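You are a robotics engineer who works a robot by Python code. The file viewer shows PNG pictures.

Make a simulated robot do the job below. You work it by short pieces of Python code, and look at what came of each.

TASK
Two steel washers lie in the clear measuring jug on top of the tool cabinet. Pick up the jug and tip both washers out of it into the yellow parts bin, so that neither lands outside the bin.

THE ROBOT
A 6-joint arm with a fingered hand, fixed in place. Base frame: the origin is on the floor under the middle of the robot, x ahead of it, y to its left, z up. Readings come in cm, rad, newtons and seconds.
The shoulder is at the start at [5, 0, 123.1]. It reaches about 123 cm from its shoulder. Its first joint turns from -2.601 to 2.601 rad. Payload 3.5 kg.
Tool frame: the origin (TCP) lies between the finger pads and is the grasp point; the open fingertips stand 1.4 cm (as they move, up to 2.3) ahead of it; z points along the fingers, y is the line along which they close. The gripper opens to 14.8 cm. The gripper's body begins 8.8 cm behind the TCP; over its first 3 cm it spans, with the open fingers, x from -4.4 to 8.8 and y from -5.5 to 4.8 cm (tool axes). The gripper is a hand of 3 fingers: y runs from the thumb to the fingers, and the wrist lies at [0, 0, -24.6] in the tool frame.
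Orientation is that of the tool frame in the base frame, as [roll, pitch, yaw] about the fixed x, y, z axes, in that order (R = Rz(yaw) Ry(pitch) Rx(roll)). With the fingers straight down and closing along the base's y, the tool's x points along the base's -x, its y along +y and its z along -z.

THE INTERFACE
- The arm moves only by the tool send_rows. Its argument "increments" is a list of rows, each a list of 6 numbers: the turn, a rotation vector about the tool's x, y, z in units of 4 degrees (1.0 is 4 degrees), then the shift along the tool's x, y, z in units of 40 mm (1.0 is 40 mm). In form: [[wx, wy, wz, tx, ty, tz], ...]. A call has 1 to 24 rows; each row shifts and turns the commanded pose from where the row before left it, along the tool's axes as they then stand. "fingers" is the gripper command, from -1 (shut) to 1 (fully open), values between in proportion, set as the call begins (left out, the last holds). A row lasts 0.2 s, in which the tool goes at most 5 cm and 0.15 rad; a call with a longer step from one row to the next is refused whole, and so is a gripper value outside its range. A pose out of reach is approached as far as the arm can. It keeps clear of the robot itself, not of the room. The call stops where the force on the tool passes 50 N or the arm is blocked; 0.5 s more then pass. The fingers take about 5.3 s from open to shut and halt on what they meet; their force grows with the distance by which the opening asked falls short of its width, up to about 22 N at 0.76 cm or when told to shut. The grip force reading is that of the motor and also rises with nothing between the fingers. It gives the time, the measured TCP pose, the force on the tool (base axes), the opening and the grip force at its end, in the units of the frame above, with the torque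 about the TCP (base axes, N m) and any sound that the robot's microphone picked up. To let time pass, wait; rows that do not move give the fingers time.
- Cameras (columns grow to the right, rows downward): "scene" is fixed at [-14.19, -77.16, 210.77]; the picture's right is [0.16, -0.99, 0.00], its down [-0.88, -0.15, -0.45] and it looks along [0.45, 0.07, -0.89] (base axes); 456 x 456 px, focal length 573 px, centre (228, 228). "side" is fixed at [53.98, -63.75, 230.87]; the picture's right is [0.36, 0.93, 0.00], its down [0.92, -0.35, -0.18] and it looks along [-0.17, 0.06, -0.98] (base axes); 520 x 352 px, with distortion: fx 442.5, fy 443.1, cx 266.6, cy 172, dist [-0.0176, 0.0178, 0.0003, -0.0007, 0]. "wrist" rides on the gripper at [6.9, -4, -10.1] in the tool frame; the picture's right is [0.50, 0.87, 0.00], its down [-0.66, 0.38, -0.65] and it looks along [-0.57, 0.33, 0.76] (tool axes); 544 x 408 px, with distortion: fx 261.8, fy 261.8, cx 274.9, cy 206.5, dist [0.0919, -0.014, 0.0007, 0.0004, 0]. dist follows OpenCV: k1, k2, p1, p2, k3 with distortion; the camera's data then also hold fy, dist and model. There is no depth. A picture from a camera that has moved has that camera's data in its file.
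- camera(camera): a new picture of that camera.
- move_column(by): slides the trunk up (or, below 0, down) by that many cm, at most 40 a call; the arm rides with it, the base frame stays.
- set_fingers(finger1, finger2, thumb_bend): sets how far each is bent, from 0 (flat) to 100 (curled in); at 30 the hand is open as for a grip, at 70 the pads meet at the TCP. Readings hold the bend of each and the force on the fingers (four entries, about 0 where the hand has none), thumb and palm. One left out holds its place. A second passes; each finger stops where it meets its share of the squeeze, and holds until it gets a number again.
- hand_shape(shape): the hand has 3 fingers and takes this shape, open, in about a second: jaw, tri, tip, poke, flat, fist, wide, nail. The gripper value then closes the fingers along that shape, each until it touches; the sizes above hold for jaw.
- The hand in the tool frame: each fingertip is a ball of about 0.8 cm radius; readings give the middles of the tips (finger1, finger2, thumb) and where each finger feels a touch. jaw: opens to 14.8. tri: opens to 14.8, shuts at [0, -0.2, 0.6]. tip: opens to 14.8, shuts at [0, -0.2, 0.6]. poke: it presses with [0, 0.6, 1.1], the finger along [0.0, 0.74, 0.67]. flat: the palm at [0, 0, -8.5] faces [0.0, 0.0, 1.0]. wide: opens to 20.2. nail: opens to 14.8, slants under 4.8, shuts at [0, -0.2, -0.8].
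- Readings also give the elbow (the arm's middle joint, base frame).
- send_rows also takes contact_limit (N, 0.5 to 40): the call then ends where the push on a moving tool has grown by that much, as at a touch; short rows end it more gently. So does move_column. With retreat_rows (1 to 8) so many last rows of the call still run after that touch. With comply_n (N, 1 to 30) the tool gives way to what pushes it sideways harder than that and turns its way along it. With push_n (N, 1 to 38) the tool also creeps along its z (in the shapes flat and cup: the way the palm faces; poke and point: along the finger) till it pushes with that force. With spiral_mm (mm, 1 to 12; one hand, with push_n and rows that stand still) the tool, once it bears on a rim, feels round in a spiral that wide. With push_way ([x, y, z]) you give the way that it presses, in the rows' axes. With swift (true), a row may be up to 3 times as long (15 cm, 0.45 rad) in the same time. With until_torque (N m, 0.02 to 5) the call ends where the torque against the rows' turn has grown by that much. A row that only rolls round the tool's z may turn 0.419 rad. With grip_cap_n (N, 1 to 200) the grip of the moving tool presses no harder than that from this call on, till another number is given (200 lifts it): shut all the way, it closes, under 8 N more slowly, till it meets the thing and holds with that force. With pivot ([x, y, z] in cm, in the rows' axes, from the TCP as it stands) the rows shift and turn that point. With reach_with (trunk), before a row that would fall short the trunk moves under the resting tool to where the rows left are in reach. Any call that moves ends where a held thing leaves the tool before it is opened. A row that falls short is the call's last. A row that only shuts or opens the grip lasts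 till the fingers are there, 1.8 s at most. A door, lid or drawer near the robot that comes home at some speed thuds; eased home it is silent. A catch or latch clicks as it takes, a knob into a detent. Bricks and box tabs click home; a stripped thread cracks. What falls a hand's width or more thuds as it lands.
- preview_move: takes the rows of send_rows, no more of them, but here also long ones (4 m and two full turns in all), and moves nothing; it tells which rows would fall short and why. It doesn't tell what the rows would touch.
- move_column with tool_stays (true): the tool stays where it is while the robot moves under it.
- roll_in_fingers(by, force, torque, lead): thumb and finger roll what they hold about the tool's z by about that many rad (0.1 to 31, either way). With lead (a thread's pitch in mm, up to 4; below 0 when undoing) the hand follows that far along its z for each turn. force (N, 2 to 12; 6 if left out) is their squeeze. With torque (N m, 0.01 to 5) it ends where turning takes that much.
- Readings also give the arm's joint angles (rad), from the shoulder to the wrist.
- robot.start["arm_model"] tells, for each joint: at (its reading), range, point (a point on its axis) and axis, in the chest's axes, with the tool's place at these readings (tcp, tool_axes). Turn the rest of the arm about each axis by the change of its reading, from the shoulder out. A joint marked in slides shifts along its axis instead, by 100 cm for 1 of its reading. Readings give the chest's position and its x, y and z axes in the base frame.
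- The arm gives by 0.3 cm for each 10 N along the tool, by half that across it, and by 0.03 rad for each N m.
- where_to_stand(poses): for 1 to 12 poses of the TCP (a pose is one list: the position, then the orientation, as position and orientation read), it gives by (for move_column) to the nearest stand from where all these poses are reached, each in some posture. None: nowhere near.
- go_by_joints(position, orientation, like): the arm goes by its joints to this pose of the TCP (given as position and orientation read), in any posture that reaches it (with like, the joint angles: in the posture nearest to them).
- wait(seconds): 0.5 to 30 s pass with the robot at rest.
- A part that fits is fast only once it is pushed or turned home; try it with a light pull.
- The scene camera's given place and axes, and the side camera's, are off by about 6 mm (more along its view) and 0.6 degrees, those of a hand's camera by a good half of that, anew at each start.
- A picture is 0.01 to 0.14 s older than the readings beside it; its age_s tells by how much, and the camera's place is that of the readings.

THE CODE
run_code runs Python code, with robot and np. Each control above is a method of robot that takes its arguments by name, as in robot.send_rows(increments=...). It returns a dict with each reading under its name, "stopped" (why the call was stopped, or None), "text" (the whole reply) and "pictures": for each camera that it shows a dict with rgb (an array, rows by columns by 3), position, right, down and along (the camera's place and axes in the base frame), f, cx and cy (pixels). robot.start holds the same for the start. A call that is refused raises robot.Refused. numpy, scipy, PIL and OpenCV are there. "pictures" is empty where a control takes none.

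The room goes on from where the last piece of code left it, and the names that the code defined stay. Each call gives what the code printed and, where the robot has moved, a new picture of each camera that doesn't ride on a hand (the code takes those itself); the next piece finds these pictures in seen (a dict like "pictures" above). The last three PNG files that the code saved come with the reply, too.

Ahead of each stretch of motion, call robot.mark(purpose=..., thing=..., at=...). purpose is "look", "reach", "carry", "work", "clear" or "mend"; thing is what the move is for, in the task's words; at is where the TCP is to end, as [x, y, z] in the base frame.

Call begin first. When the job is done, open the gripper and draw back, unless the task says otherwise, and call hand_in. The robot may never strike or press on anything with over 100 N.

Request:
begin()

```text
The code runs in /workdir/runs/start0.
clock: 0.0
position: [87.0, -14.81, 98.41]
orientation: [-3.141, -0.001, -3.14]
contact_force: [-0.6, -0.5, 1.0]
torque: [0.0, 0.01, -0.04]
finger_gap: 14.77
gripper_force: 0.1
shape: jaw
bend: [30.0, 30.0, 30.0]
finger forces: [0.0, 0.0, 0.0, 0.0, 0.0, 0.1]
fingertips: [[7.16, 4.07, 0.61], [-7.13, 4.08, 0.59], [0.03, -8.21, 0.64]]
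joint angles: [0.178, 0.0, 0.192, 0.202, -0.002, -1.571, -1.749]
elbow: [77.06, -12.95, 123.14]
trunk travel left (down, up): [-74.6, 22.4]
chest position: [-0.01, -0.0, 123.08]
chest axes: [[1.0, 0.0, 0.0], [0.0, 1.0, 0.0], [0.0, 0.0, 1.0]]
at 0 s; pictures: scene, side
```

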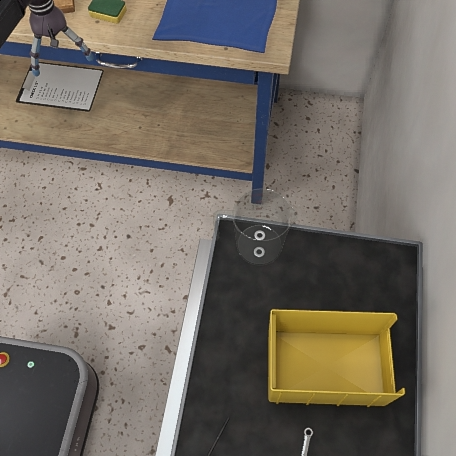

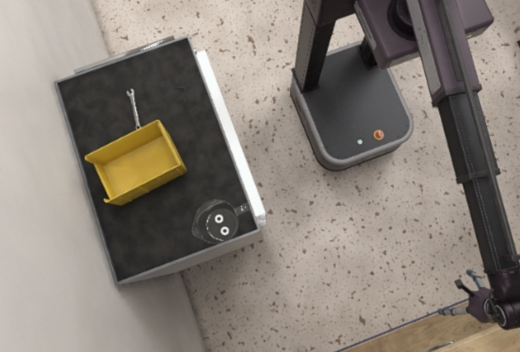

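```python
from PIL import Image
import cv2, json
s=robot.start
for k,v in s.items():
    if k not in('pictures','text'): print(k,v)
for k,p in s['pictures'].items():
    print(k,{a:b for a,b in p.items() if a!='rgb'})
def crop(p,box,sc,name):
    im=Image.fromarray(np.asarray(p['rgb']).astype('uint8')).crop(box)
    im=im.resize((im.width*sc,im.height*sc),Image.BICUBIC); im.save(name)
crop(s['pictures']['scene'],(200,170,320,290),8,'a.png')
crop(s['pictures']['side'],(170,170,280,270),9,'b.png')
w=robot.camera(camera='wrist')
print({a:b for a,b in w['pictures']['wrist'].items() if a!='rgb'})
crop(w['pictures']['wrist'],(0,0,544,408),2,'c.png')
```

```text
stopped None
clock 0.0
position [87.0, -14.81, 98.41]
orientation [-3.141, -0.001, -3.14]
contact_force [-0.6, -0.5, 1.0]
torque [0.0, 0.01, -0.04]
finger_gap 14.77
gripper_force 0.1
shape jaw
bend [30.0, 30.0, 30.0]
finger forces [0.0, 0.0, 0.0, 0.0, 0.0, 0.1]
fingertips [[7.16, 4.07, 0.61], [-7.13, 4.08, 0.59], [0.03, -8.21, 0.64]]
joint angles [0.178, 0.0, 0.192, 0.202, -0.002, -1.571, -1.749]
elbow [77.06, -12.95, 123.14]
trunk travel left (down, up) [-74.6, 22.4]
chest position [-0.01, -0.0, 123.08]
chest axes [[1.0, 0.0, 0.0], [0.0, 1.0, 0.0], [0.0, 0.0, 1.0]]
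arm_model {'at': [0.17872, 0.0, 0.19181, 0.20176, -0.00122, -1.57027, -1.74917], 'range': [[-2.56563, 2.56563], [0.0, 0.0], [0.0, 0.27925], [0.0, 0.27925], [-2.86234, 2.86234], [-2.00713, 2.00713], [-3.00197, 3.00197]], 'point': [[5.0, 0.0, -10.99], [5.0, 0.0, 0.01], [55.37, -9.1, 0.01], [77.19, -13.04, 0.01], [77.19, -13.04, 0.01], [87.03, -14.82, 0.01], [87.03, -14.82, -6.49]], 'axis': [[0.0, 0.0, -1.0], [0.0, 0.0, 0.0], [0.9841, -0.1777, 0.0], [0.9841, -0.1777, 0.0], [0.9841, -0.1777, 0.0], [-0.1777, -0.9841, 0.0012], [0.0004, -0.0013, -1.0]], 'slides': [False, False, True, True, False, False, False], 'tcp': [87.04, -14.85, -24.56], 'tool_axes': [[-1.0, 0.0003, -0.0004], [0.0003, 1.0, -0.0013], [0.0004, -0.0013, -1.0]]}
scene {'position': array([-14.19, -77.16, 210.77]), 'right': array([ 0.1635, -0.9866,  0.    ]), 'down': array([-0.8789, -0.1456, -0.4543]), 'along': array([ 0.4482,  0.0743, -0.8909]), 'f': 572.8, 'cx': 228.0, 'cy': 228.0, 'age_s': 0.072}
wrist {'position': array([ 80.04, -18.86, 108.7 ]), 'right': array([-0.5001,  0.866 , -0.0012]), 'down': array([0.6545, 0.3789, 0.6543]), 'along': array([ 0.567 ,  0.3264, -0.7563]), 'f': 261.8, 'cx': 274.9, 'cy': 206.5, 'fy': 261.8, 'dist': array([ 0.0919, -0.014 ,  0.0007,  0.0004,  0.    ]), 'model': 'radial', 'age_s': 0.039}
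side {'position': array([ 53.98, -63.75, 230.87]), 'right': array([0.3568, 0.9342, 0.    ]), 'down': array([ 0.9192, -0.3511, -0.1785]), 'along': array([-0.1668,  0.0637, -0.9839]), 'f': 442.5, 'cx': 266.6, 'cy': 172.0, 'fy': 443.1, 'dist': array([-0.0176,  0.0178,  0.0003, -0.0007,  0.    ]), 'model': 'radial', 'age_s': 0.082}
{'position': array([ 80.04, -18.86, 108.7 ]), 'right': array([-0.5001,  0.866 , -0.0012]), 'down': array([0.6545, 0.3789, 0.6543]), 'along': array([ 0.567 ,  0.3264, -0.7563]), 'f': 261.8, 'cx': 274.9, 'cy': 206.5, 'fy': 261.8, 'dist': array([ 0.0919, -0.014 ,  0.0007,  0.0004,  0.    ]), 'model': 'radial', 'age_s': 0.039}
at 0 s; pictures: a.png, b.png, c.png
```

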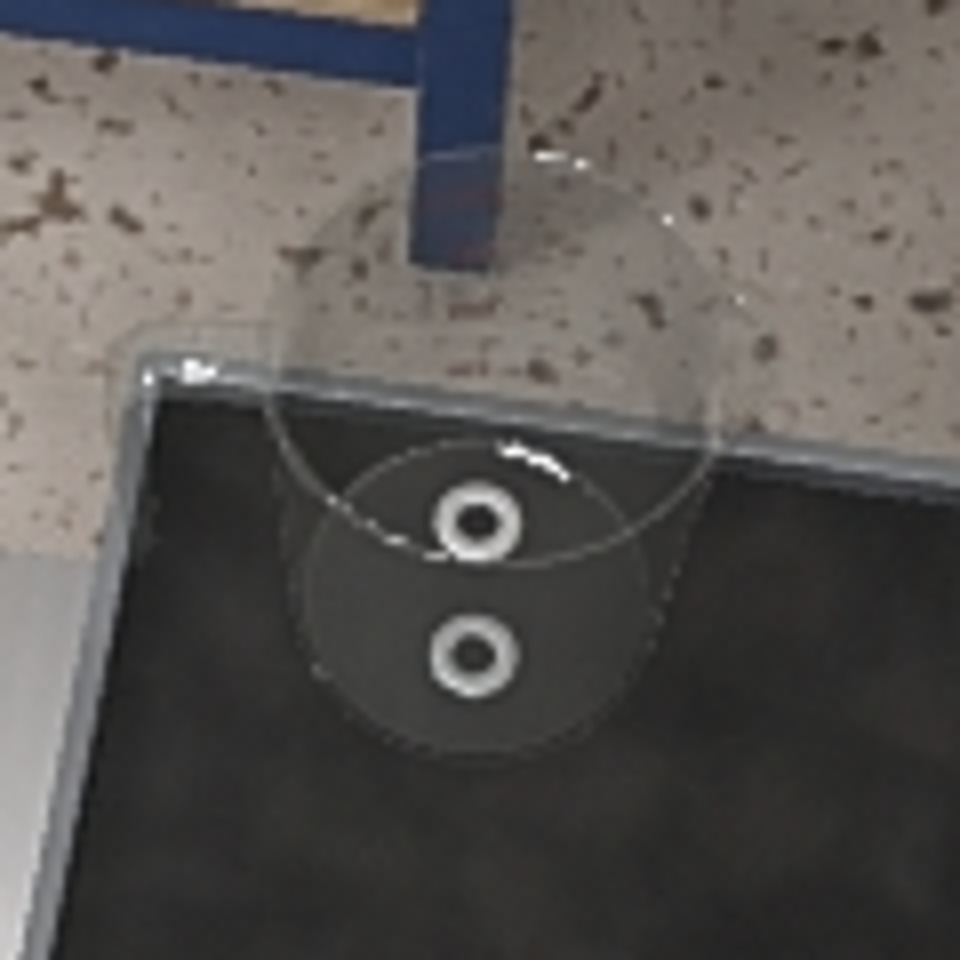

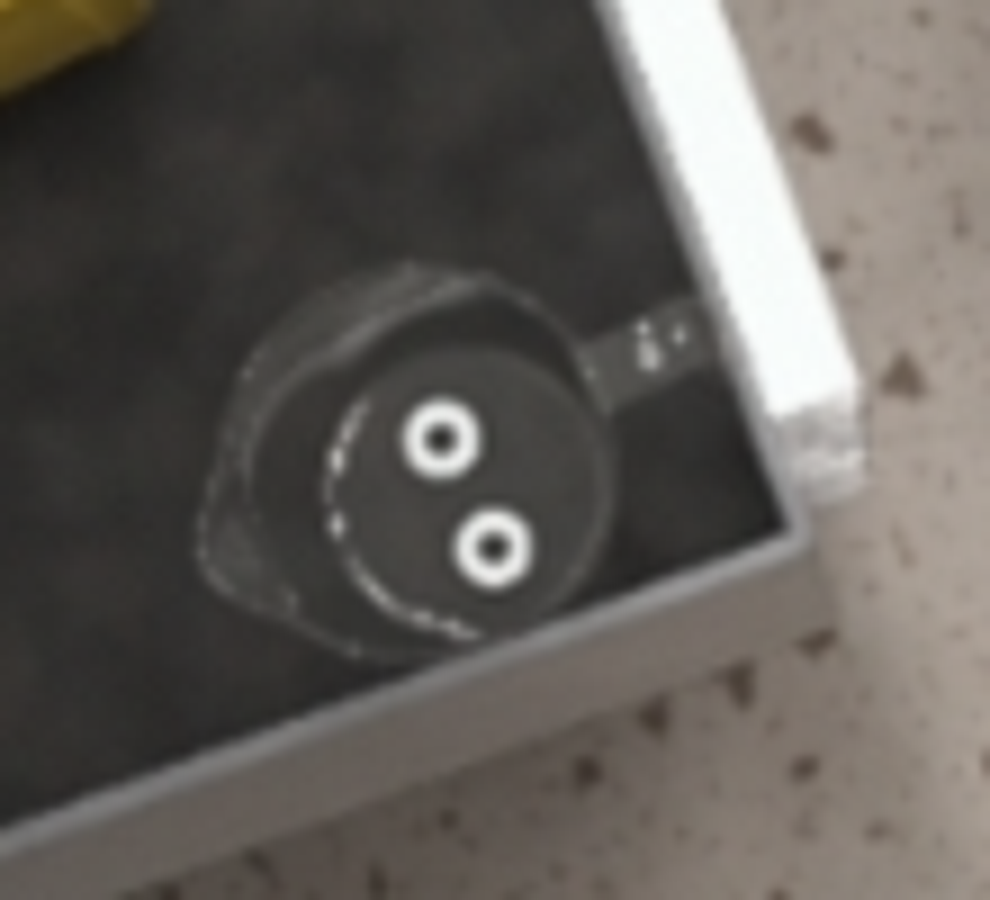

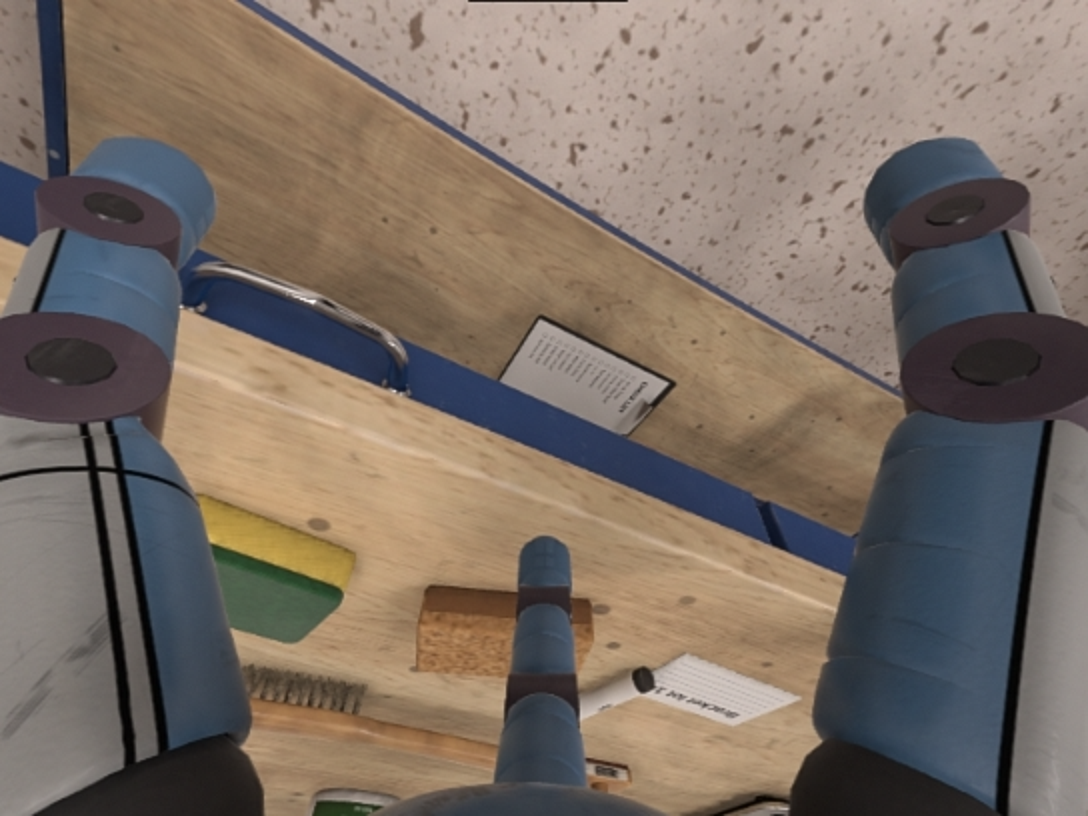

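```python
def ray(p,uv):
    K=np.array([[p['f'],0,p['cx']],[0,p.get('fy',p['f']),p['cy']],[0,0,1.]])
    d=np.asarray(p.get('dist',np.zeros(5)),float)
    n=cv2.undistortPoints(np.array([[uv]],float),K,d)[0,0]
    v=n[0]*np.array(p['right'])+n[1]*np.array(p['down'])+np.array(p['along'])
    return np.array(p['position'],float),v/np.linalg.norm(v)
def proj(p,X):
    X=np.atleast_2d(X)-p['position']
    Y=np.stack([X@p['right'],X@p['down'],X@p['along']],1)
    K=np.array([[p['f'],0,p['cx']],[0,p.get('fy',p['f']),p['cy']],[0,0,1.]])
    d=np.asarray(p.get('dist',np.zeros(5)),float)
    return cv2.projectPoints(Y.reshape(-1,1,3),np.zeros(3),np.zeros(3),K,d)[0][:,0]
def tri(*obs):
    A=np.zeros((3,3));b=np.zeros(3);rs=[]
    for p,uv in obs:
        o,v=ray(p,uv);M=np.eye(3)-np.outer(v,v);A+=M;b+=M@o;rs.append((o,M))
    X=np.linalg.solve(A,b)
    return X.round(2),[round(float(np.linalg.norm(M@(X-o))),2) for o,M in rs]
def atz(p,uv,z):
    o,v=ray(p,uv);return (o+v*(z-o[2])/v[2]).round(2)
# average pictures
def avg(cam,n=8):
    ps=[robot.camera(camera=cam)['pictures'][cam] for i in range(n)]
    p=dict(ps[0]);p['rgb']=np.mean([np.asarray(q['rgb'],float) for q in ps],0);return p
SC=avg('scene');SD=avg('side')
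def crop(p,box,sc,name,gain=1,gam=1,pts=None):
    a=np.clip(255*(np.asarray(p['rgb'],float)/255*gain)**gam,0,255)
    im=Image.fromarray(a.astype('uint8')).crop(box)
    im=np.array(im.resize((im.width*sc,im.height*sc),Image.BICUBIC))
    if pts is not None:
        for u,v in pts:
            cv2.circle(im,(int(round((u-box[0])*sc)),int(round((v-box[1])*sc))),2,(255,0,0),-1)
    Image.fromarray(im).save(name)
print('w1',tri((SC,(200+478/8,170+523/8)),(SD,(170+493/9,170+548/9))))
print('w2',tri((SC,(200+473/8,170+656/8)),(SD,(170+441/9,170+438/9))))
print('corner',tri((SC,(200+160/8,170+400/8)),(SD,(170+785/9,170+525/9))))
print('corner2',tri((SC,(419,246)),(SD,(119,281))))
crop(SC,(250,290,420,456),6,'a.png')
crop(SD,(70,80,210,220),7,'b.png')
crop(SD,(0,0,520,352),2,'c.png')
print(robot.camera(camera='side').get('clock'))
```

```text
w1 (array([ 43.49, -74.13,  94.51]), [0.74, 0.74])
w2 (array([ 39.36, -74.54,  94.53]), [0.77, 0.77])
corner (array([ 46.28, -64.55,  93.8 ]), [0.71, 0.71])
corner2 (array([  46.18, -109.09,   95.27]), [1.11, 1.11])
None
at 0 s; pictures: a.png, b.png, c.png
```

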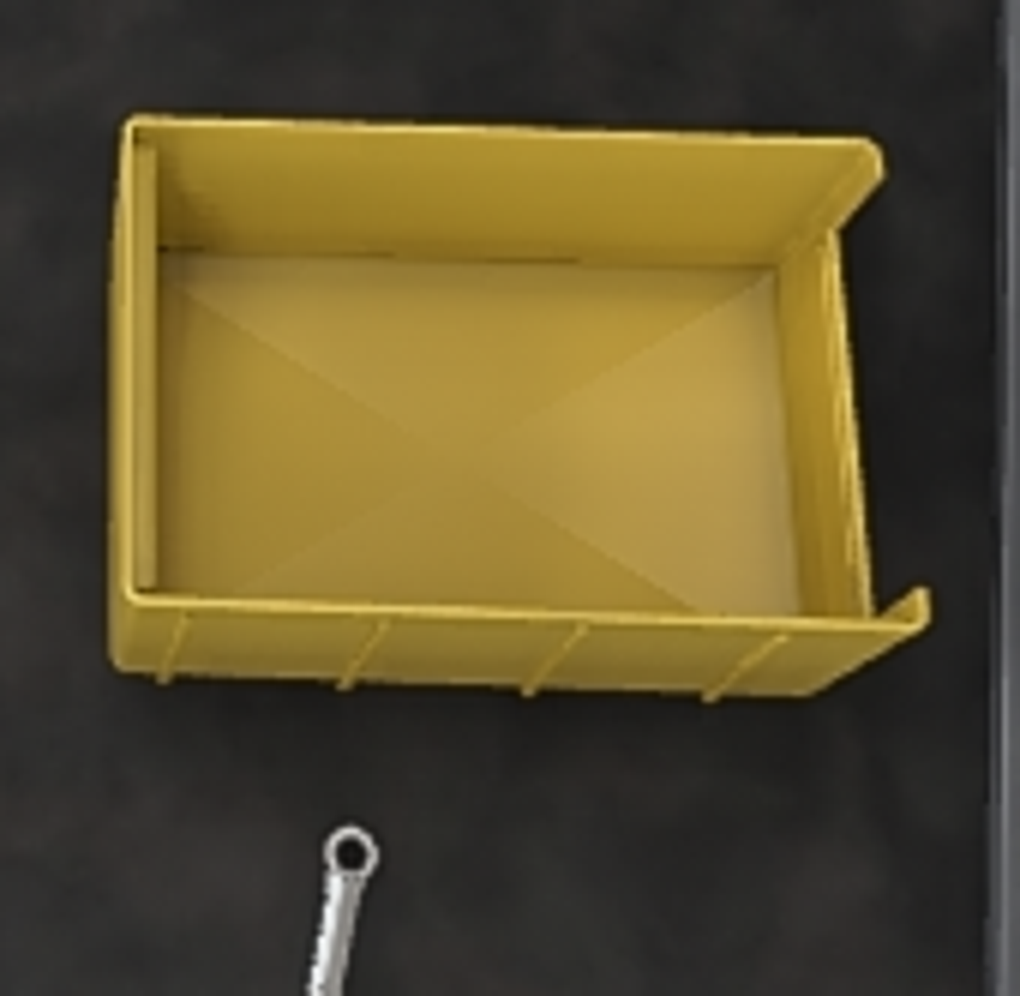

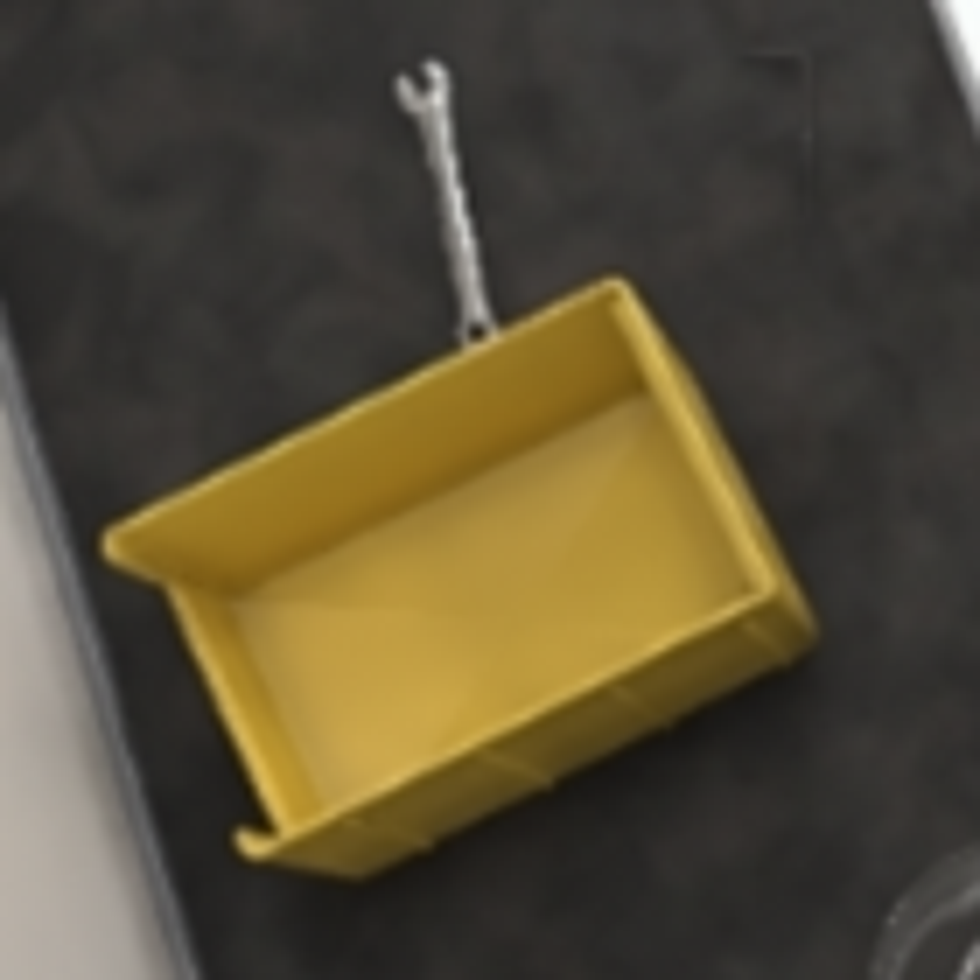

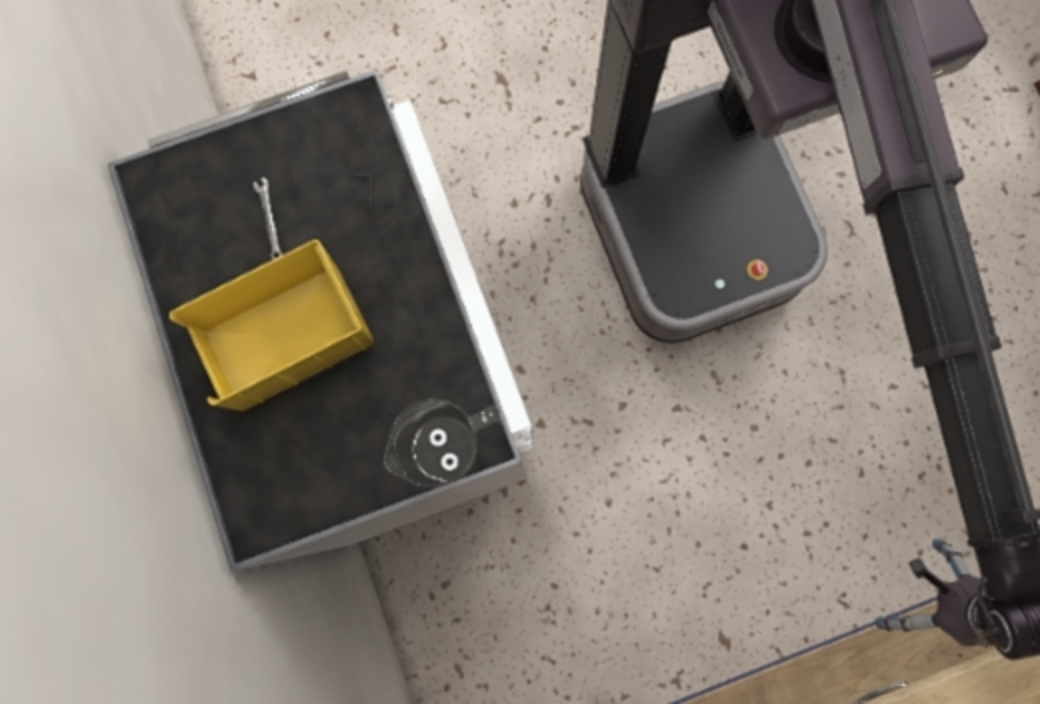

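```python
a=lambda u,v:(250+u/6,290+v/6)
b=lambda u,v:(70+u/7,80+v/7)
pairs={'binA':(a(130,121),b(770,593)),'binB':(a(130,598),b(618,283)),'binC':(a(868,143),b(255,853)),'binD':(a(922,625),b(108,540)),'ring':(a(351,853),b(476,331)),'floorC':(a(460,450),b(487,615)),
'w1':((200+478/8,170+523/8),(170+493/9,170+548/9)),'w2':((200+473/8,170+656/8),(170+441/9,170+438/9)),'corner':((200+160/8,170+400/8),(170+785/9,170+525/9)),'led':((30.7,365),(360,142)),'lipC':(a(832,232),b(282,835)),'lipD':(a(870,618),b(170,583))}
for k,(p,q) in pairs.items(): print(k,tri((SC,p),(SD,q)))
crop(SC,(205,178,305,278),10,'a.png',gain=1.3,gam=0.7)
crop(SD,(182,185,262,255),13,'b.png',gain=2.0,gam=0.9)
crop(SC,(0,0,150,120),7,'c.png')
```

```text
binA (array([ 22.16, -78.83, 106.54]), [0.71, 0.71])
binB (array([  7.43, -80.63, 106.5 ]), [0.84, 0.84])
binC (array([  24.95, -101.64,  107.28]), [0.81, 0.81])
binD (array([  10.38, -103.67,  106.98]), [0.91, 0.91])
ring (array([  3.  , -88.96,  95.2 ]), [0.96, 0.96])
floorC (array([ 16.08, -91.64,  96.82]), [0.4, 0.4])
w1 (array([ 43.49, -74.13,  94.51]), [0.74, 0.74])
w2 (array([ 39.36, -74.54,  94.53]), [0.77, 0.77])
corner (array([ 46.28, -64.55,  93.8 ]), [0.71, 0.71])
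led (array([20.65, -2.59, 17.82]), [1.3, 1.3])
lipC (array([  23.52, -101.76,  102.56]), [0.8, 0.8])
lipD (array([  11.45, -103.29,  102.23]), [0.96, 0.96])
at 0 s; pictures: a.png, b.png, c.png
```

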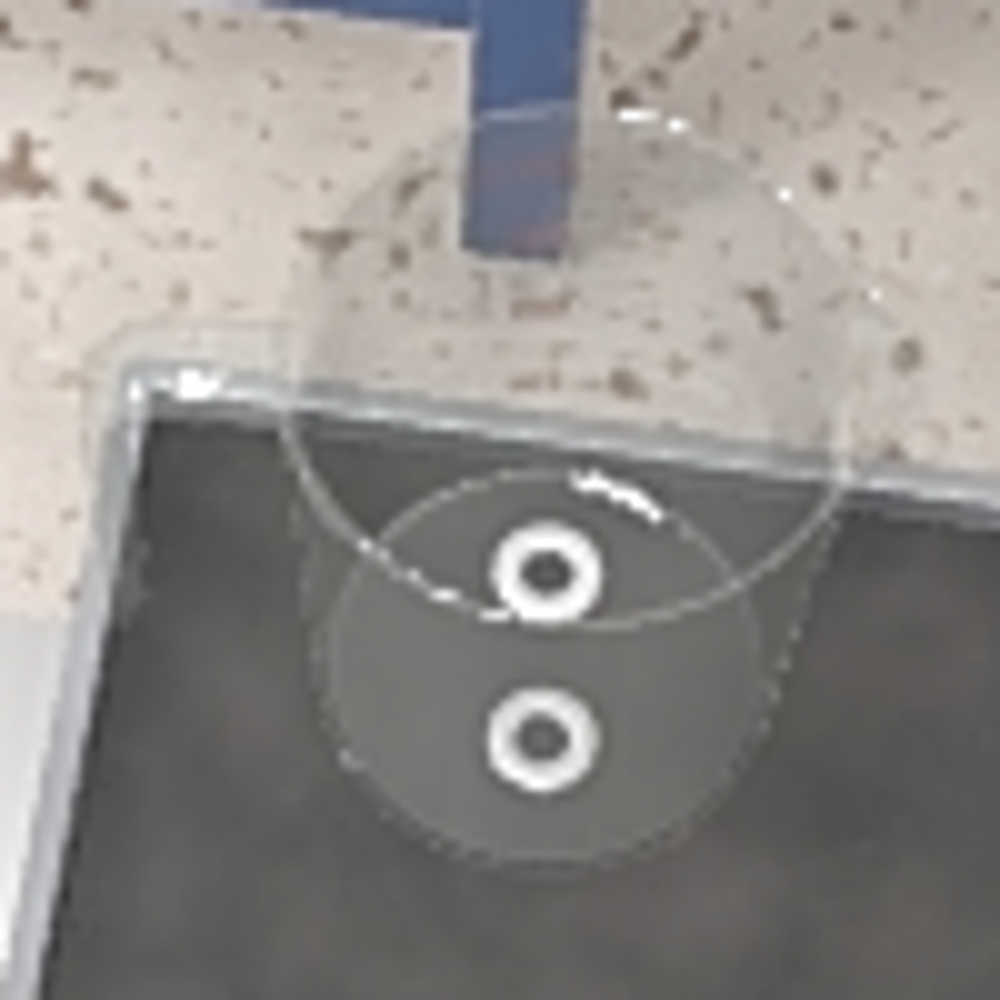

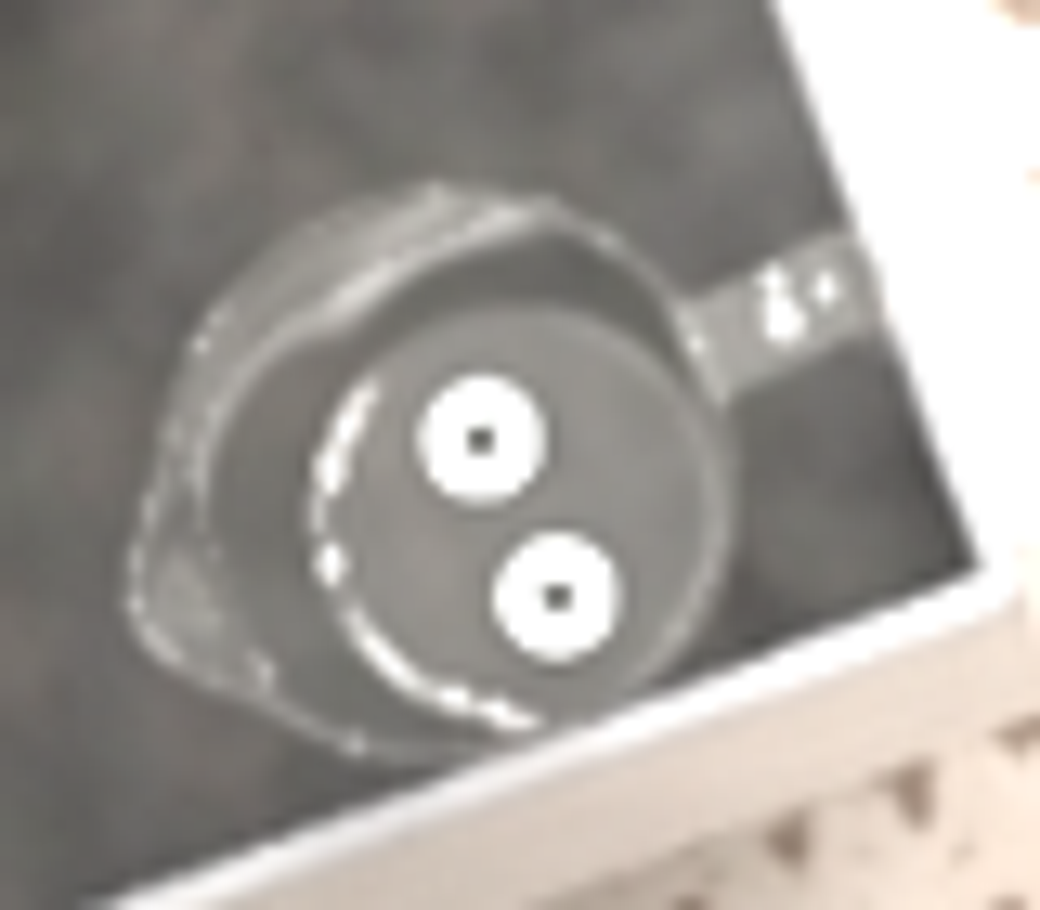

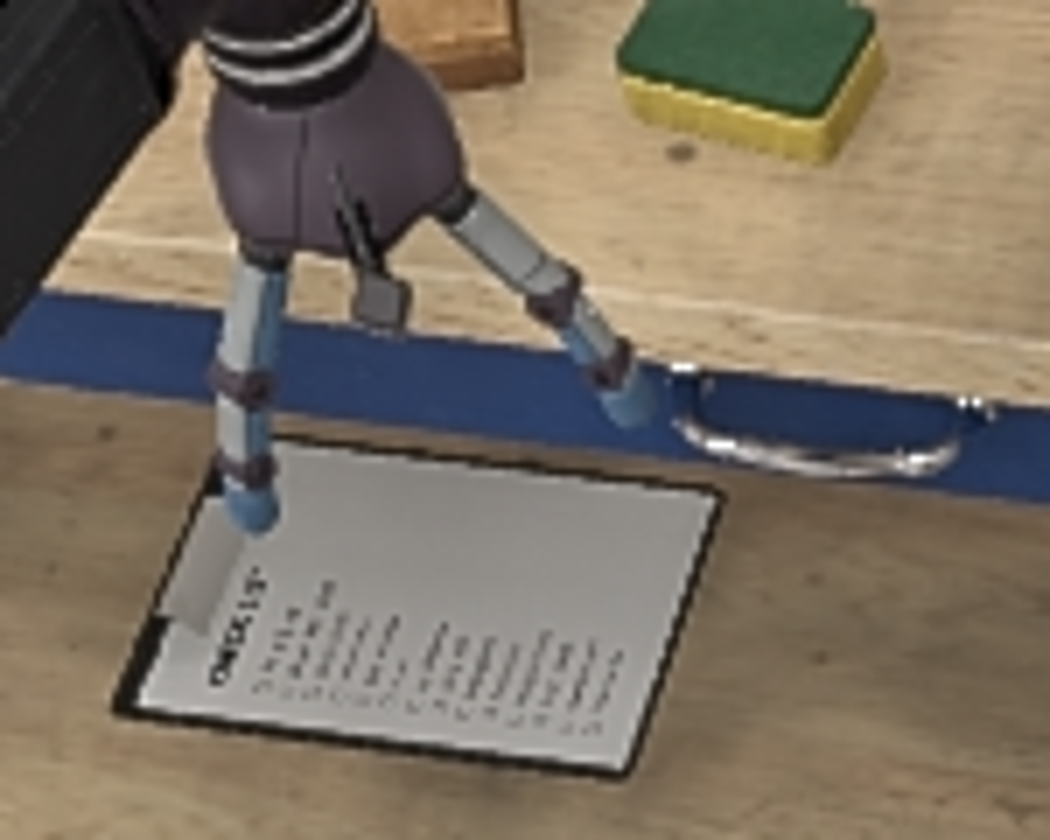

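```python
from scipy.spatial.transform import Rotation as Rot
from scipy.optimize import least_squares
def pose(r): return np.array(r['position'],float),Rot.from_euler('xyz',r['orientation']).as_matrix()
P0,R0=pose(s)
tips=P0+np.array(s['fingertips'])@R0.T
camp=P0+R0@np.array([6.9,-4,-10.1])
pts=np.vstack([tips,camp,P0+R0@np.array([0,0,-24.6])])
print(proj(SC,pts),proj(SD,pts))
crop(SC,(10,10,110,90),10,'a.png',pts=proj(SC,pts))
crop(SD,(425,255,520,345),11,'b.png',pts=proj(SD,pts))
```

```text
[[ 33.54972854  69.06935699]
 [ 50.19067938  28.96514194]
 [ 87.22974108  54.40807658]
 [ 52.68832976  41.10573516]
 [ 27.00103025 -31.93104875]] [[465.70442023 270.20102976]
 [486.9607339  317.34409242]
 [438.08804466 309.24092711]
 [456.76699266 283.75516691]
 [510.68632482 309.9601928 ]]
at 0 s; pictures: a.png, b.png
```

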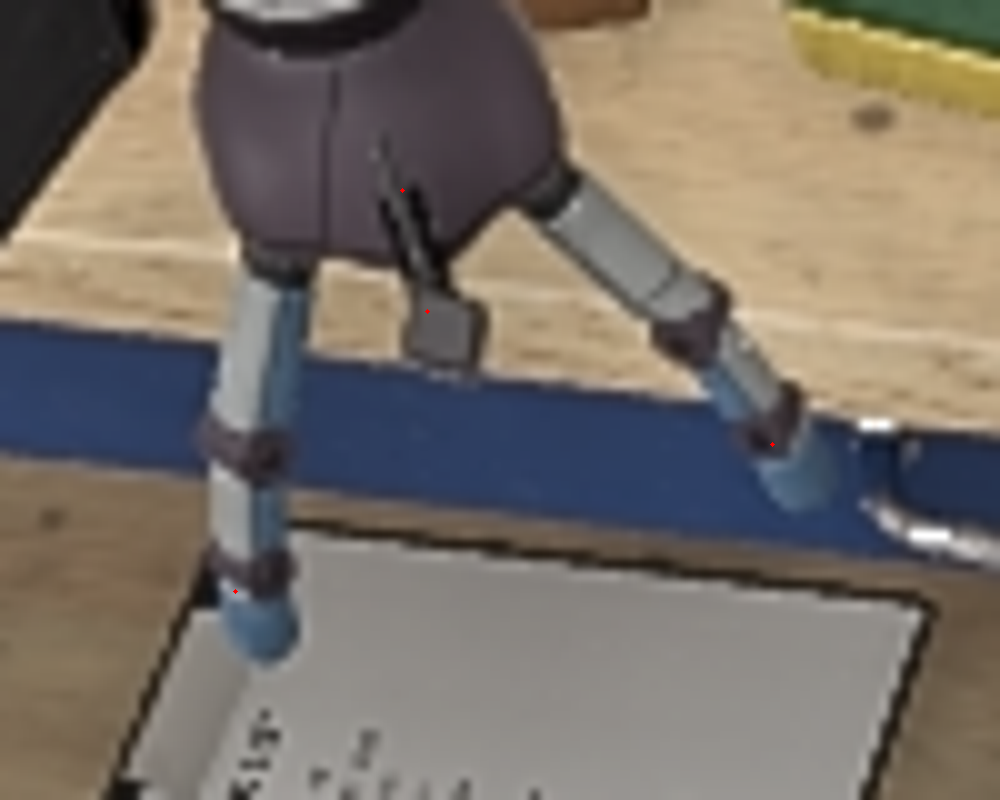

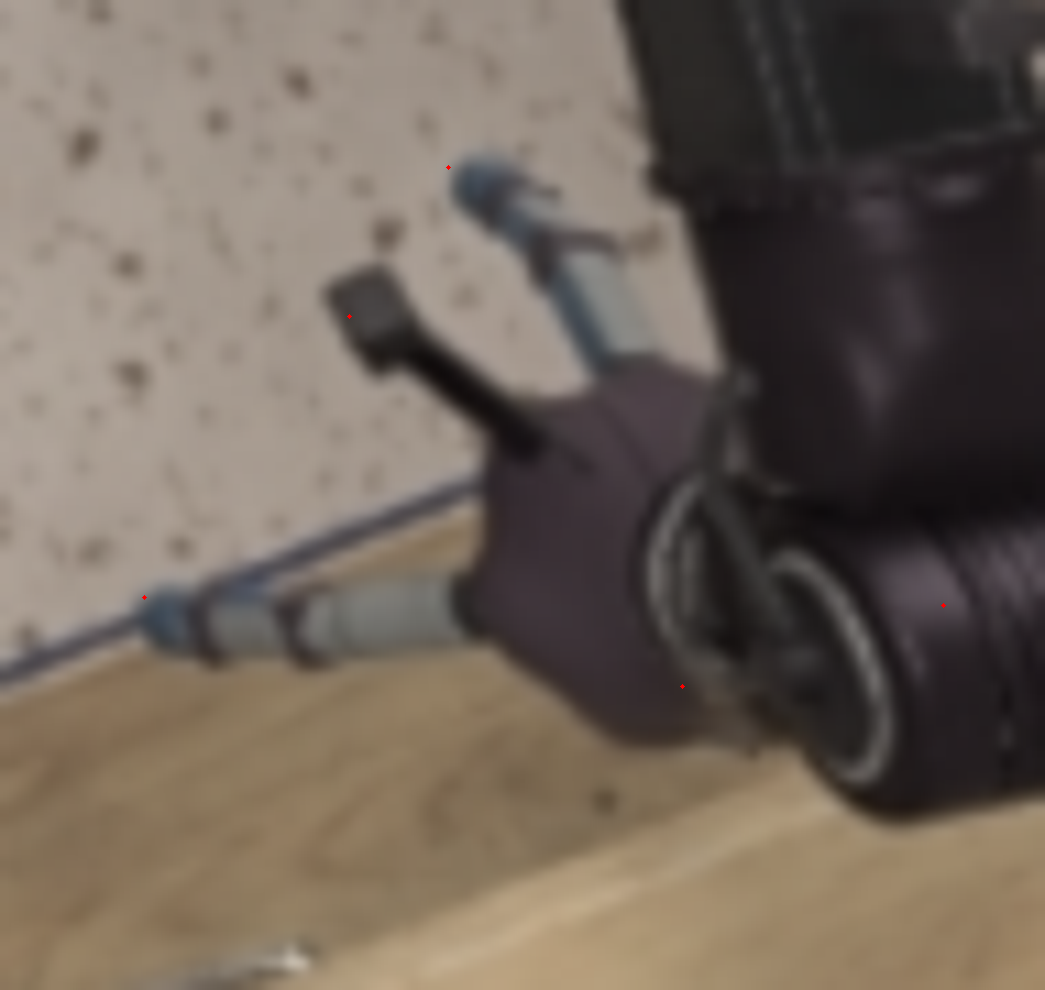

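```python
known=[('sc',tips[0],(10+26.6,10+63.2)),('sc',tips[2],(10+80.0,10+48.0)),('sd',tips[0],(425+480/11,255+187/11)),('sd',tips[2],(425+168/11,255+618/11))]
use=['binA','binB','binC','binD','ring','w1','w2','corner','led']
def adj(p,x):
    q=dict(p);Rm=Rot.from_rotvec(x[3:6]).as_matrix()
    q['position']=p['position']+x[:3]
    for k in('right','down','along'):q[k]=Rm@p[k]
    return q
def calib():
    X0=np.array([tri((SC,pairs[k][0]),(SD,pairs[k][1]))[0] for k in use])
    def res(x):
        c={'sc':adj(SC,x[:6]),'sd':adj(SD,x[6:12])};X=x[12:].reshape(-1,3)
        r=[x[:3]/0.5,x[3:6]/0.007,x[6:9]/0.5,x[9:12]/0.007]
        for n,P,uv in known:r.append((proj(c[n],P)[0]-uv)/0.6)
        for k,P in zip(use,X):
            r.append((proj(c['sc'],P)[0]-pairs[k][0])/0.5);r.append((proj(c['sd'],P)[0]-pairs[k][1])/0.5)
        r.append([(X[0,2]-X[1,2])/0.15,(X[2,2]-X[3,2])/0.2,(X[0,2]-X[2,2])/0.4,(X[4,2]-X[5,2])/0.3])
        return np.concatenate(r)
    o=least_squares(res,np.r_[np.zeros(12),X0.ravel()],x_scale=np.r_[[1,1,1,.01,.01,.01]*2,np.ones(X0.size)])
    print(o.cost,o.x[:12].round(4))
    for k,P in zip(use,o.x[12:].reshape(-1,3)):print(k,P.round(2))
    return o.x
cx_=calib();SC2=adj(SC,cx_[:6]);SD2=adj(SD,cx_[6:12])
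a=lambda u,v:(205+u/10,178+v/10)
b=lambda u,v:(182+u/13,185+v/13)
rim_sc=[a(*q) for q in [(480,120),(570,105),(680,124),(785,194),(845,470),(800,545),(730,595),(610,627),(500,615),(410,575),(330,510),(287,420),(295,280),(370,180)]]
rim_sd=[b(*q) for q in [(440,190),(550,205),(615,245),(690,335),(200,345),(290,240),(355,745),(440,762),(270,700),(165,440)]]
bot_sc=[a(*q) for q in [(540,468),(440,490),(380,540),(332,640),(360,760),(450,842),(540,860),(640,842),(730,765),(760,660),(730,570)]]
bot_sd=[b(*q) for q in [(530,305),(640,340),(725,500),(680,650),(530,722),(400,675),(315,520),(370,385)]]
def fitc(obs,x0):
    def res(x): return [np.linalg.norm(( lambda o,v:o+v*(x[2]-o[2])/v[2])(*ray(p,uv))[:2]-x[:2])-x[3] for p,l in obs for uv in l]
    o=least_squares(res,x0);print(o.x.round(2),np.round(o.fun,2));return o.x
rim=fitc([(SC2,rim_sc),(SD2,rim_sd)],[41,-74,108,6])
bot=fitc([(SC2,bot_sc),(SD2,bot_sd)],[41,-74,94,5])
print('spout',atz(SD2,b(135,615),rim[2]),atz(SC2,a(915,350),rim[2]))
for z in(rim[2]-1,rim[2]-2,rim[2]-3):
    print('handle',z,atz(SD2,b(680,305),z),atz(SD2,b(725,400),z),atz(SD2,b(845,235),z),atz(SD2,b(885,325),z),atz(SC2,a(280,325),z),atz(SC2,a(140,325),z),atz(SC2,a(85,380),z))
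```

```text
2.8754422805475706 [ 0.0753  0.0969  0.0329  0.009  -0.0018 -0.0037 -0.1445  0.0382 -0.0105
 -0.0047  0.0017  0.0065]
binA [ 22.12 -78.66 107.85]
binB [  7.54 -80.47 107.85]
binC [  24.97 -101.43  107.87]
binD [  10.45 -103.41  107.8 ]
ring [  3.17 -88.73  96.39]
w1 [ 43.16 -73.97  96.26]
w2 [ 39.12 -74.39  96.12]
corner [ 45.9  -64.5   95.66]
led [20.5  -4.49 24.36]
[ 41.04 -74.24 110.03   5.91] [-0.01  0.07  0.07 -0.08 -0.07  0.08  0.07  0.03 -0.04 -0.09  0.02 -0.01
 -0.02 -0.07  0.03  0.1   0.02 -0.04 -0.08  0.01 -0.02  0.07 -0.03 -0.01]
[ 41.1  -74.12  95.94   4.79] [ 0.07  0.03 -0.12 -0.12 -0.1   0.04 -0.    0.04  0.02  0.07  0.06  0.11
  0.12  0.    0.11  0.   -0.2  -0.   -0.11]
spout [ 41.57 -81.26 110.03] [ 42.35 -80.95 110.03]
handle 109.02547435095687 [ 39.36 -68.46 109.03] [ 41.58 -68.24 109.03] [ 39.19 -64.67 109.03] [ 41.28 -64.53 109.03] [ 41.49 -68.2  109.03] [ 41.05 -65.4  109.03] [ 39.63 -64.51 109.03]
handle 108.02547435095687 [ 39.24 -68.49 108.03] [ 41.48 -68.28 108.03] [ 39.07 -64.67 108.03] [ 41.18 -64.54 108.03] [ 42.04 -68.12 108.03] [ 41.59 -65.28 108.03] [ 40.16 -64.39 108.03]
handle 107.02547435095687 [ 39.12 -68.53 107.03] [ 41.38 -68.32 107.03] [ 38.95 -64.68 107.03] [ 41.08 -64.54 107.03] [ 42.59 -68.03 107.03] [ 42.14 -65.17 107.03] [ 40.68 -64.26 107.03]
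at 0 s; pictures: none, as the robot has not moved
```

```python
SCa=avg('scene',24);SC2['rgb']=SCa['rgb']
def stretch(p,box,sc,name,lo,hi,pts=None):
    q=dict(p);q['rgb']=np.clip((np.asarray(p['rgb'],float)-lo)/(hi-lo),0,1)*255;crop(q,box,sc,name,pts=pts)
stretch(SC2,(205,200,260,265),16,'a.png',20,90)
stretch(SC2,(205,200,260,265),16,'b.png',70,180)
def rows_from(P,R,poses):
    out=[]
    for Q,S in poses:
        w=Rot.from_matrix(R.T@S).as_rotvec();t=R.T@(np.asarray(Q)-P)
        out.append(list(np.degrees(w)/4)+list(t/4));P,R=np.asarray(Q,float),S
    return [[float(v) for v in r] for r in out]
print(robot.preview_move(increments=[[0,0,0,0,0,-1]]*5))
print(robot.preview_move(increments=[[0,0,0,1,0,1]]*5))
def Rtool(yaw,pitch=0):
    y,p=np.radians([yaw,pitch]);z=np.array([np.cos(y)*np.cos(p),np.sin(y)*np.cos(p),-np.sin(p)]);x=np.array([np.cos(y)*np.sin(p),np.sin(y)*np.sin(p),np.cos(p)])
    return np.stack([x,np.cross(z,x),z],1)
eul=lambda R:[float(v) for v in Rot.from_matrix(R).as_euler('xyz')]
print(robot.where_to_stand(poses=[[40.2,-64.8,104]+eul(Rtool(-85,3))]))
print(robot.where_to_stand(poses=[[40.2,-64.8,104]+eul(Rtool(5,10))]))
print(robot.preview_move(increments=rows_from(P0,R0,[([40,-58,104],Rtool(-85,3))])))
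```

```text
{'stopped': None, 'text': "would fall short: row 1, 2, 3, 4, 5 (row 1: the arm can't take that pose from this posture; short by 4.1 cm and 0.0 rad; the last pose is in reach with the trunk moved by 20.0 cm; with reach_with the robot looks for a place from which the rows are in reach)\nfingertips at the last pose, as now bent (base frame): [[79.9, -10.7, 117.9], [94.1, -10.7, 117.9], [87.0, -23.0, 118.0]]", 'would fall short': "row 1, 2, 3, 4, 5 (row 1: the arm can't take that pose from this posture; short by 4.1 cm and 0.0 rad; the last pose is in reach with the trunk moved by 20.0 cm; with reach_with the robot looks for a place from which the rows are in reach)", 'fingertips at the last pose, as now bent (base frame)': [[79.9, -10.7, 117.9], [94.1, -10.7, 117.9], [87.0, -23.0, 118.0]], 'pictures': {}}
{'stopped': None, 'text': "would fall short: row 1, 2, 3, 4, 5 (row 1: the arm can't take that pose from this posture; short by 5.5 cm and 0.0 rad; the last pose is in reach with the trunk moved by -20.0 cm; with reach_with the robot looks for a place from which the rows are in reach)\nfingertips at the last pose, as now bent (base frame): [[59.9, -10.8, 77.9], [74.1, -10.8, 77.9], [67.0, -23.1, 77.9]]", 'would fall short': "row 1, 2, 3, 4, 5 (row 1: the arm can't take that pose from this posture; short by 5.5 cm and 0.0 rad; the last pose is in reach with the trunk moved by -20.0 cm; with reach_with the robot looks for a place from which the rows are in reach)", 'fingertips at the last pose, as now bent (base frame)': [[59.9, -10.8, 77.9], [74.1, -10.8, 77.9], [67.0, -23.1, 77.9]], 'pictures': {}}
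{'stopped': None, 'text': 'by: None', 'by': None, 'pictures': {}}
{'stopped': None, 'text': 'by: None', 'by': None, 'pictures': {}}
{'stopped': None, 'text': "would fall short: row 1 (row 1: the arm can't take that pose from this posture; short by 62.0 cm and 2.042 rad; no clear posture reaches the last pose from here; with reach_with the robot looks for a place from which the rows are in reach)\nfingertips at the last pose, as now bent (base frame): [[35.9, -59.3, 111.2], [35.9, -58.5, 97.0], [48.2, -57.8, 104.1]]", 'would fall short': "row 1 (row 1: the arm can't take that pose from this posture; short by 62.0 cm and 2.042 rad; no clear posture reaches the last pose from here; with reach_with the robot looks for a place from which the rows are in reach)", 'fingertips at the last pose, as now bent (base frame)': [[35.9, -59.3, 111.2], [35.9, -58.5, 97.0], [48.2, -57.8, 104.1]], 'pictures': {}}
at 0 s; pictures: scene, side, a.png, b.png
```

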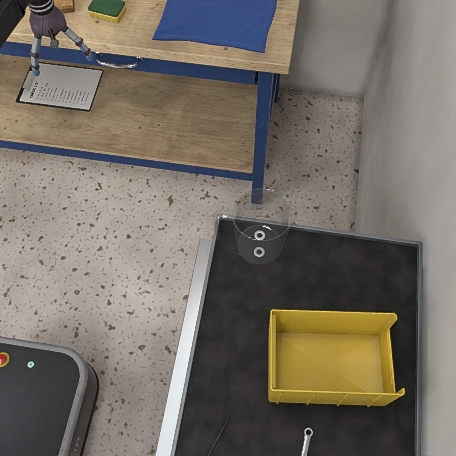

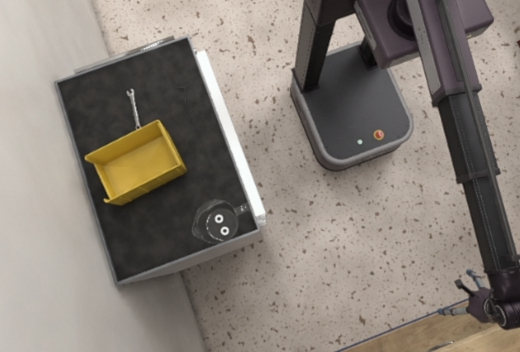

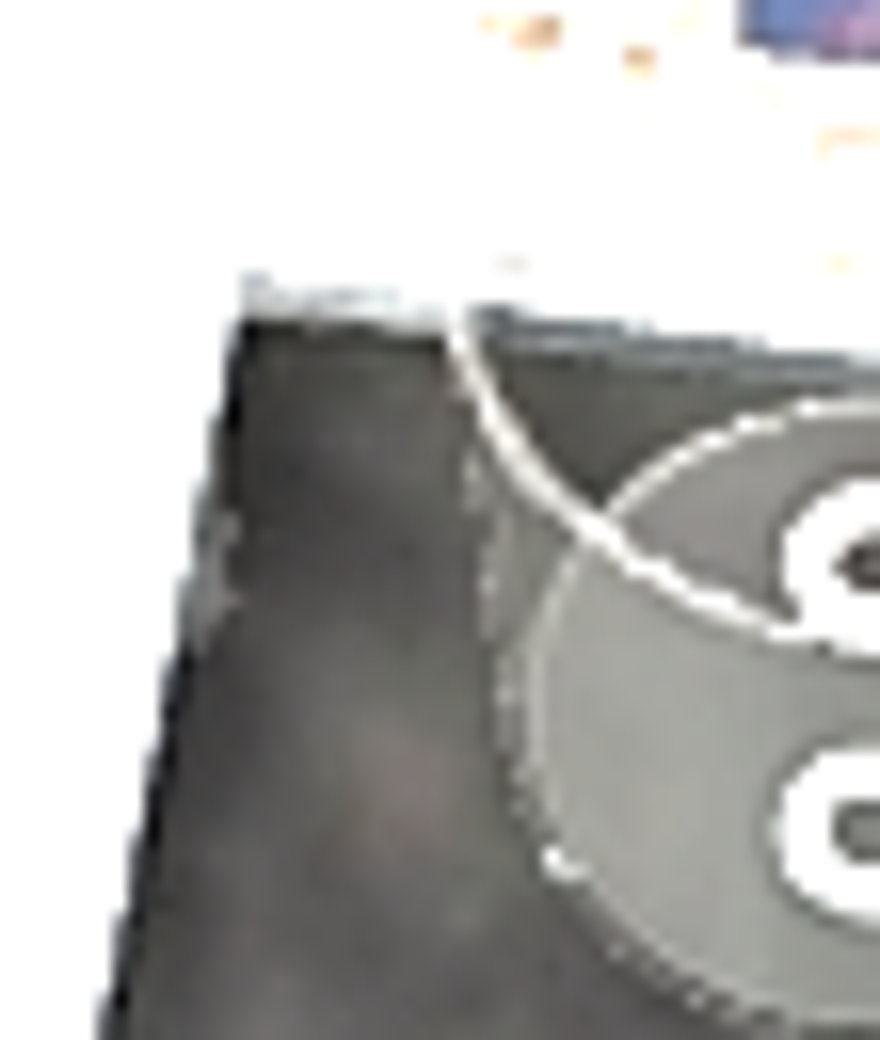

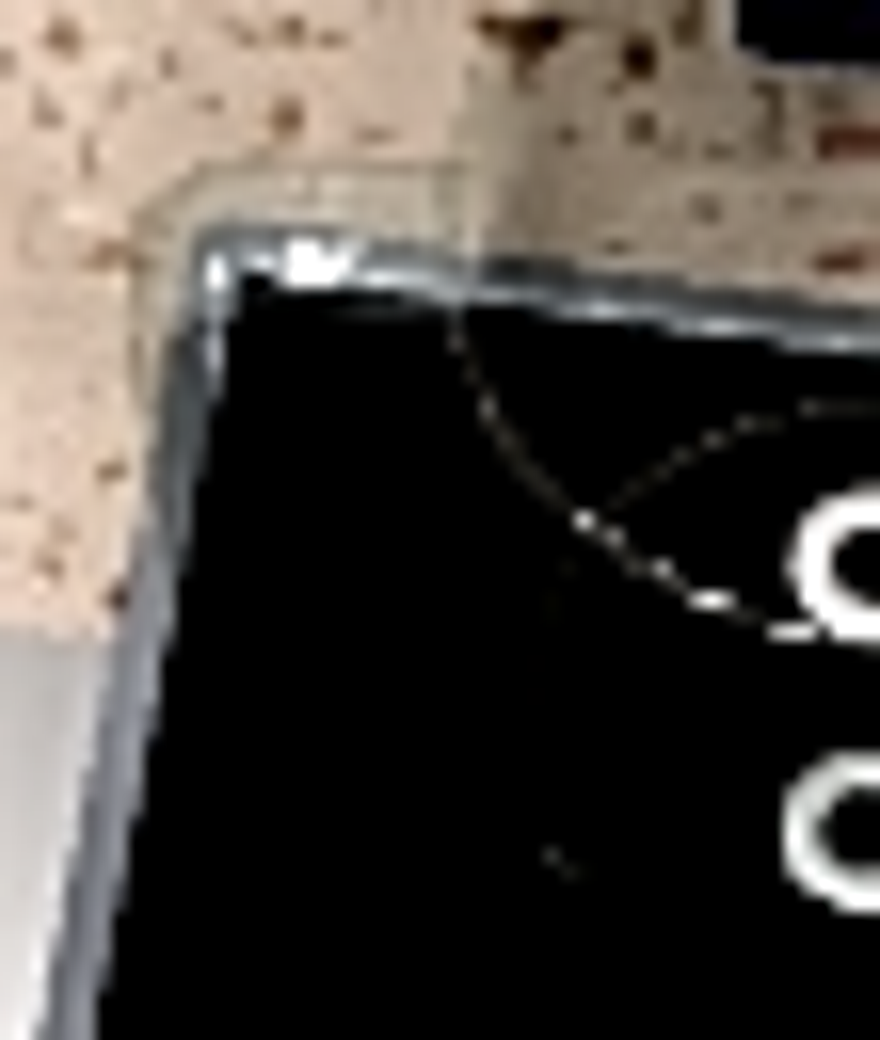

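```python
for d in(0.2,0.5,1,1.5,2,2.5,3,3.5,-0.5,-1,-2,-3,-3.5):
    r=robot.preview_move(increments=[[0,0,0,0,0,-d/4]]);print(d,r['text'].split('\n')[0][:230])
print(robot.preview_move(increments=[[0,0,0,0,0,-0.125]]*20)['text'])
for z in(103.1,103.5,104,104.5,105,106,107,108.1):
    print(z,robot.where_to_stand(poses=[[40.2,-64.8,z]+eul(Rtool(-85,0.01))])['by'])
print([m for m in dir(robot) if not m.startswith('_')])
```

```text
0.2 every row is in reach
0.5 would fall short: row 1 (row 1: the arm can't take that pose from this posture; short by 0.5 cm and 0.0 rad; no clear posture reaches the last pose from here; with reach_with the robot looks for a place from which the rows are in 
1 would fall short: row 1 (row 1: the arm can't take that pose from this posture; short by 1.0 cm and 0.0 rad; no clear posture reaches the last pose from here; it does with the tool turned by [-0.262, 0.0, 0.0] rad about the base a
1.5 would fall short: row 1 (row 1: the arm can't take that pose from this posture; short by 1.5 cm and 0.0 rad; no clear posture reaches the last pose from here; with reach_with the robot looks for a place from which the rows are in 
2 would fall short: row 1 (row 1: the arm can't take that pose from this posture; short by 2.0 cm and 0.0 rad; no clear posture reaches the last pose from here; with reach_with the robot looks for a place from which the rows are in 
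2.5 would fall short: row 1 (row 1: the arm can't take that pose from this posture; short by 2.6 cm and 0.0 rad; no clear posture reaches the last pose from here; with reach_with the robot looks for a place from which the rows are in 
3 would fall short: row 1 (row 1: the arm can't take that pose from this posture; short by 3.1 cm and 0.0 rad; no clear posture reaches the last pose from here; with reach_with the robot looks for a place from which the rows are in 
3.5 would fall short: row 1 (row 1: the arm can't take that pose from this posture; short by 3.6 cm and 0.0 rad; no clear posture reaches the last pose from here; with reach_with the robot looks for a place from which the rows are in 
-0.5 would fall short: row 1 (row 1: the arm can't take that pose from this posture; short by 0.5 cm and 0.0 rad; no clear posture reaches the last pose from here; with reach_with the robot looks for a place from which the rows are in 
-1 would fall short: row 1 (row 1: the arm can't take that pose from this posture; short by 1.0 cm and 0.0 rad; no clear posture reaches the last pose from here; with reach_with the robot looks for a place from which the rows are in 
-2 would fall short: row 1 (row 1: the arm can't take that pose from this posture; short by 2.0 cm and 0.0 rad; no clear posture reaches the last pose from here; with reach_with the robot looks for a place from which the rows are in 
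-3 would fall short: row 1 (row 1: the arm can't take that pose from this posture; short by 2.9 cm and 0.0 rad; no clear posture reaches the last pose from here; with reach_with the robot looks for a place from which the rows are in 
-3.5 would fall short: row 1 (row 1: the arm can't take that pose from this posture; short by 3.4 cm and 0.0 rad; no clear posture reaches the last pose from here; with reach_with the robot looks for a place from which the rows are in 
would fall short: row 1, 2, 3, 4, 5, 6, 7, 8, 9, 10, 11, 12, 13, 14, 15, 16, 17, 18, 19, 20 (row 1: the arm can't take that pose from this posture; short by 0.5 cm and 0.0 rad; the last pose is in reach with the trunk moved by 10.0 cm; with reach_with the robot looks for a place from which the rows are in reach)
fingertips at the last pose, as now bent (base frame): [[79.9, -10.7, 107.9], [94.1, -10.7, 107.9], [87.0, -23.0, 108.0]]
103.1 -20.0
103.5 None
104 None
104.5 None
105 None
106 None
107 None
108.1 None
['Refused', 'start']
at 0 s; pictures: scene, side
```

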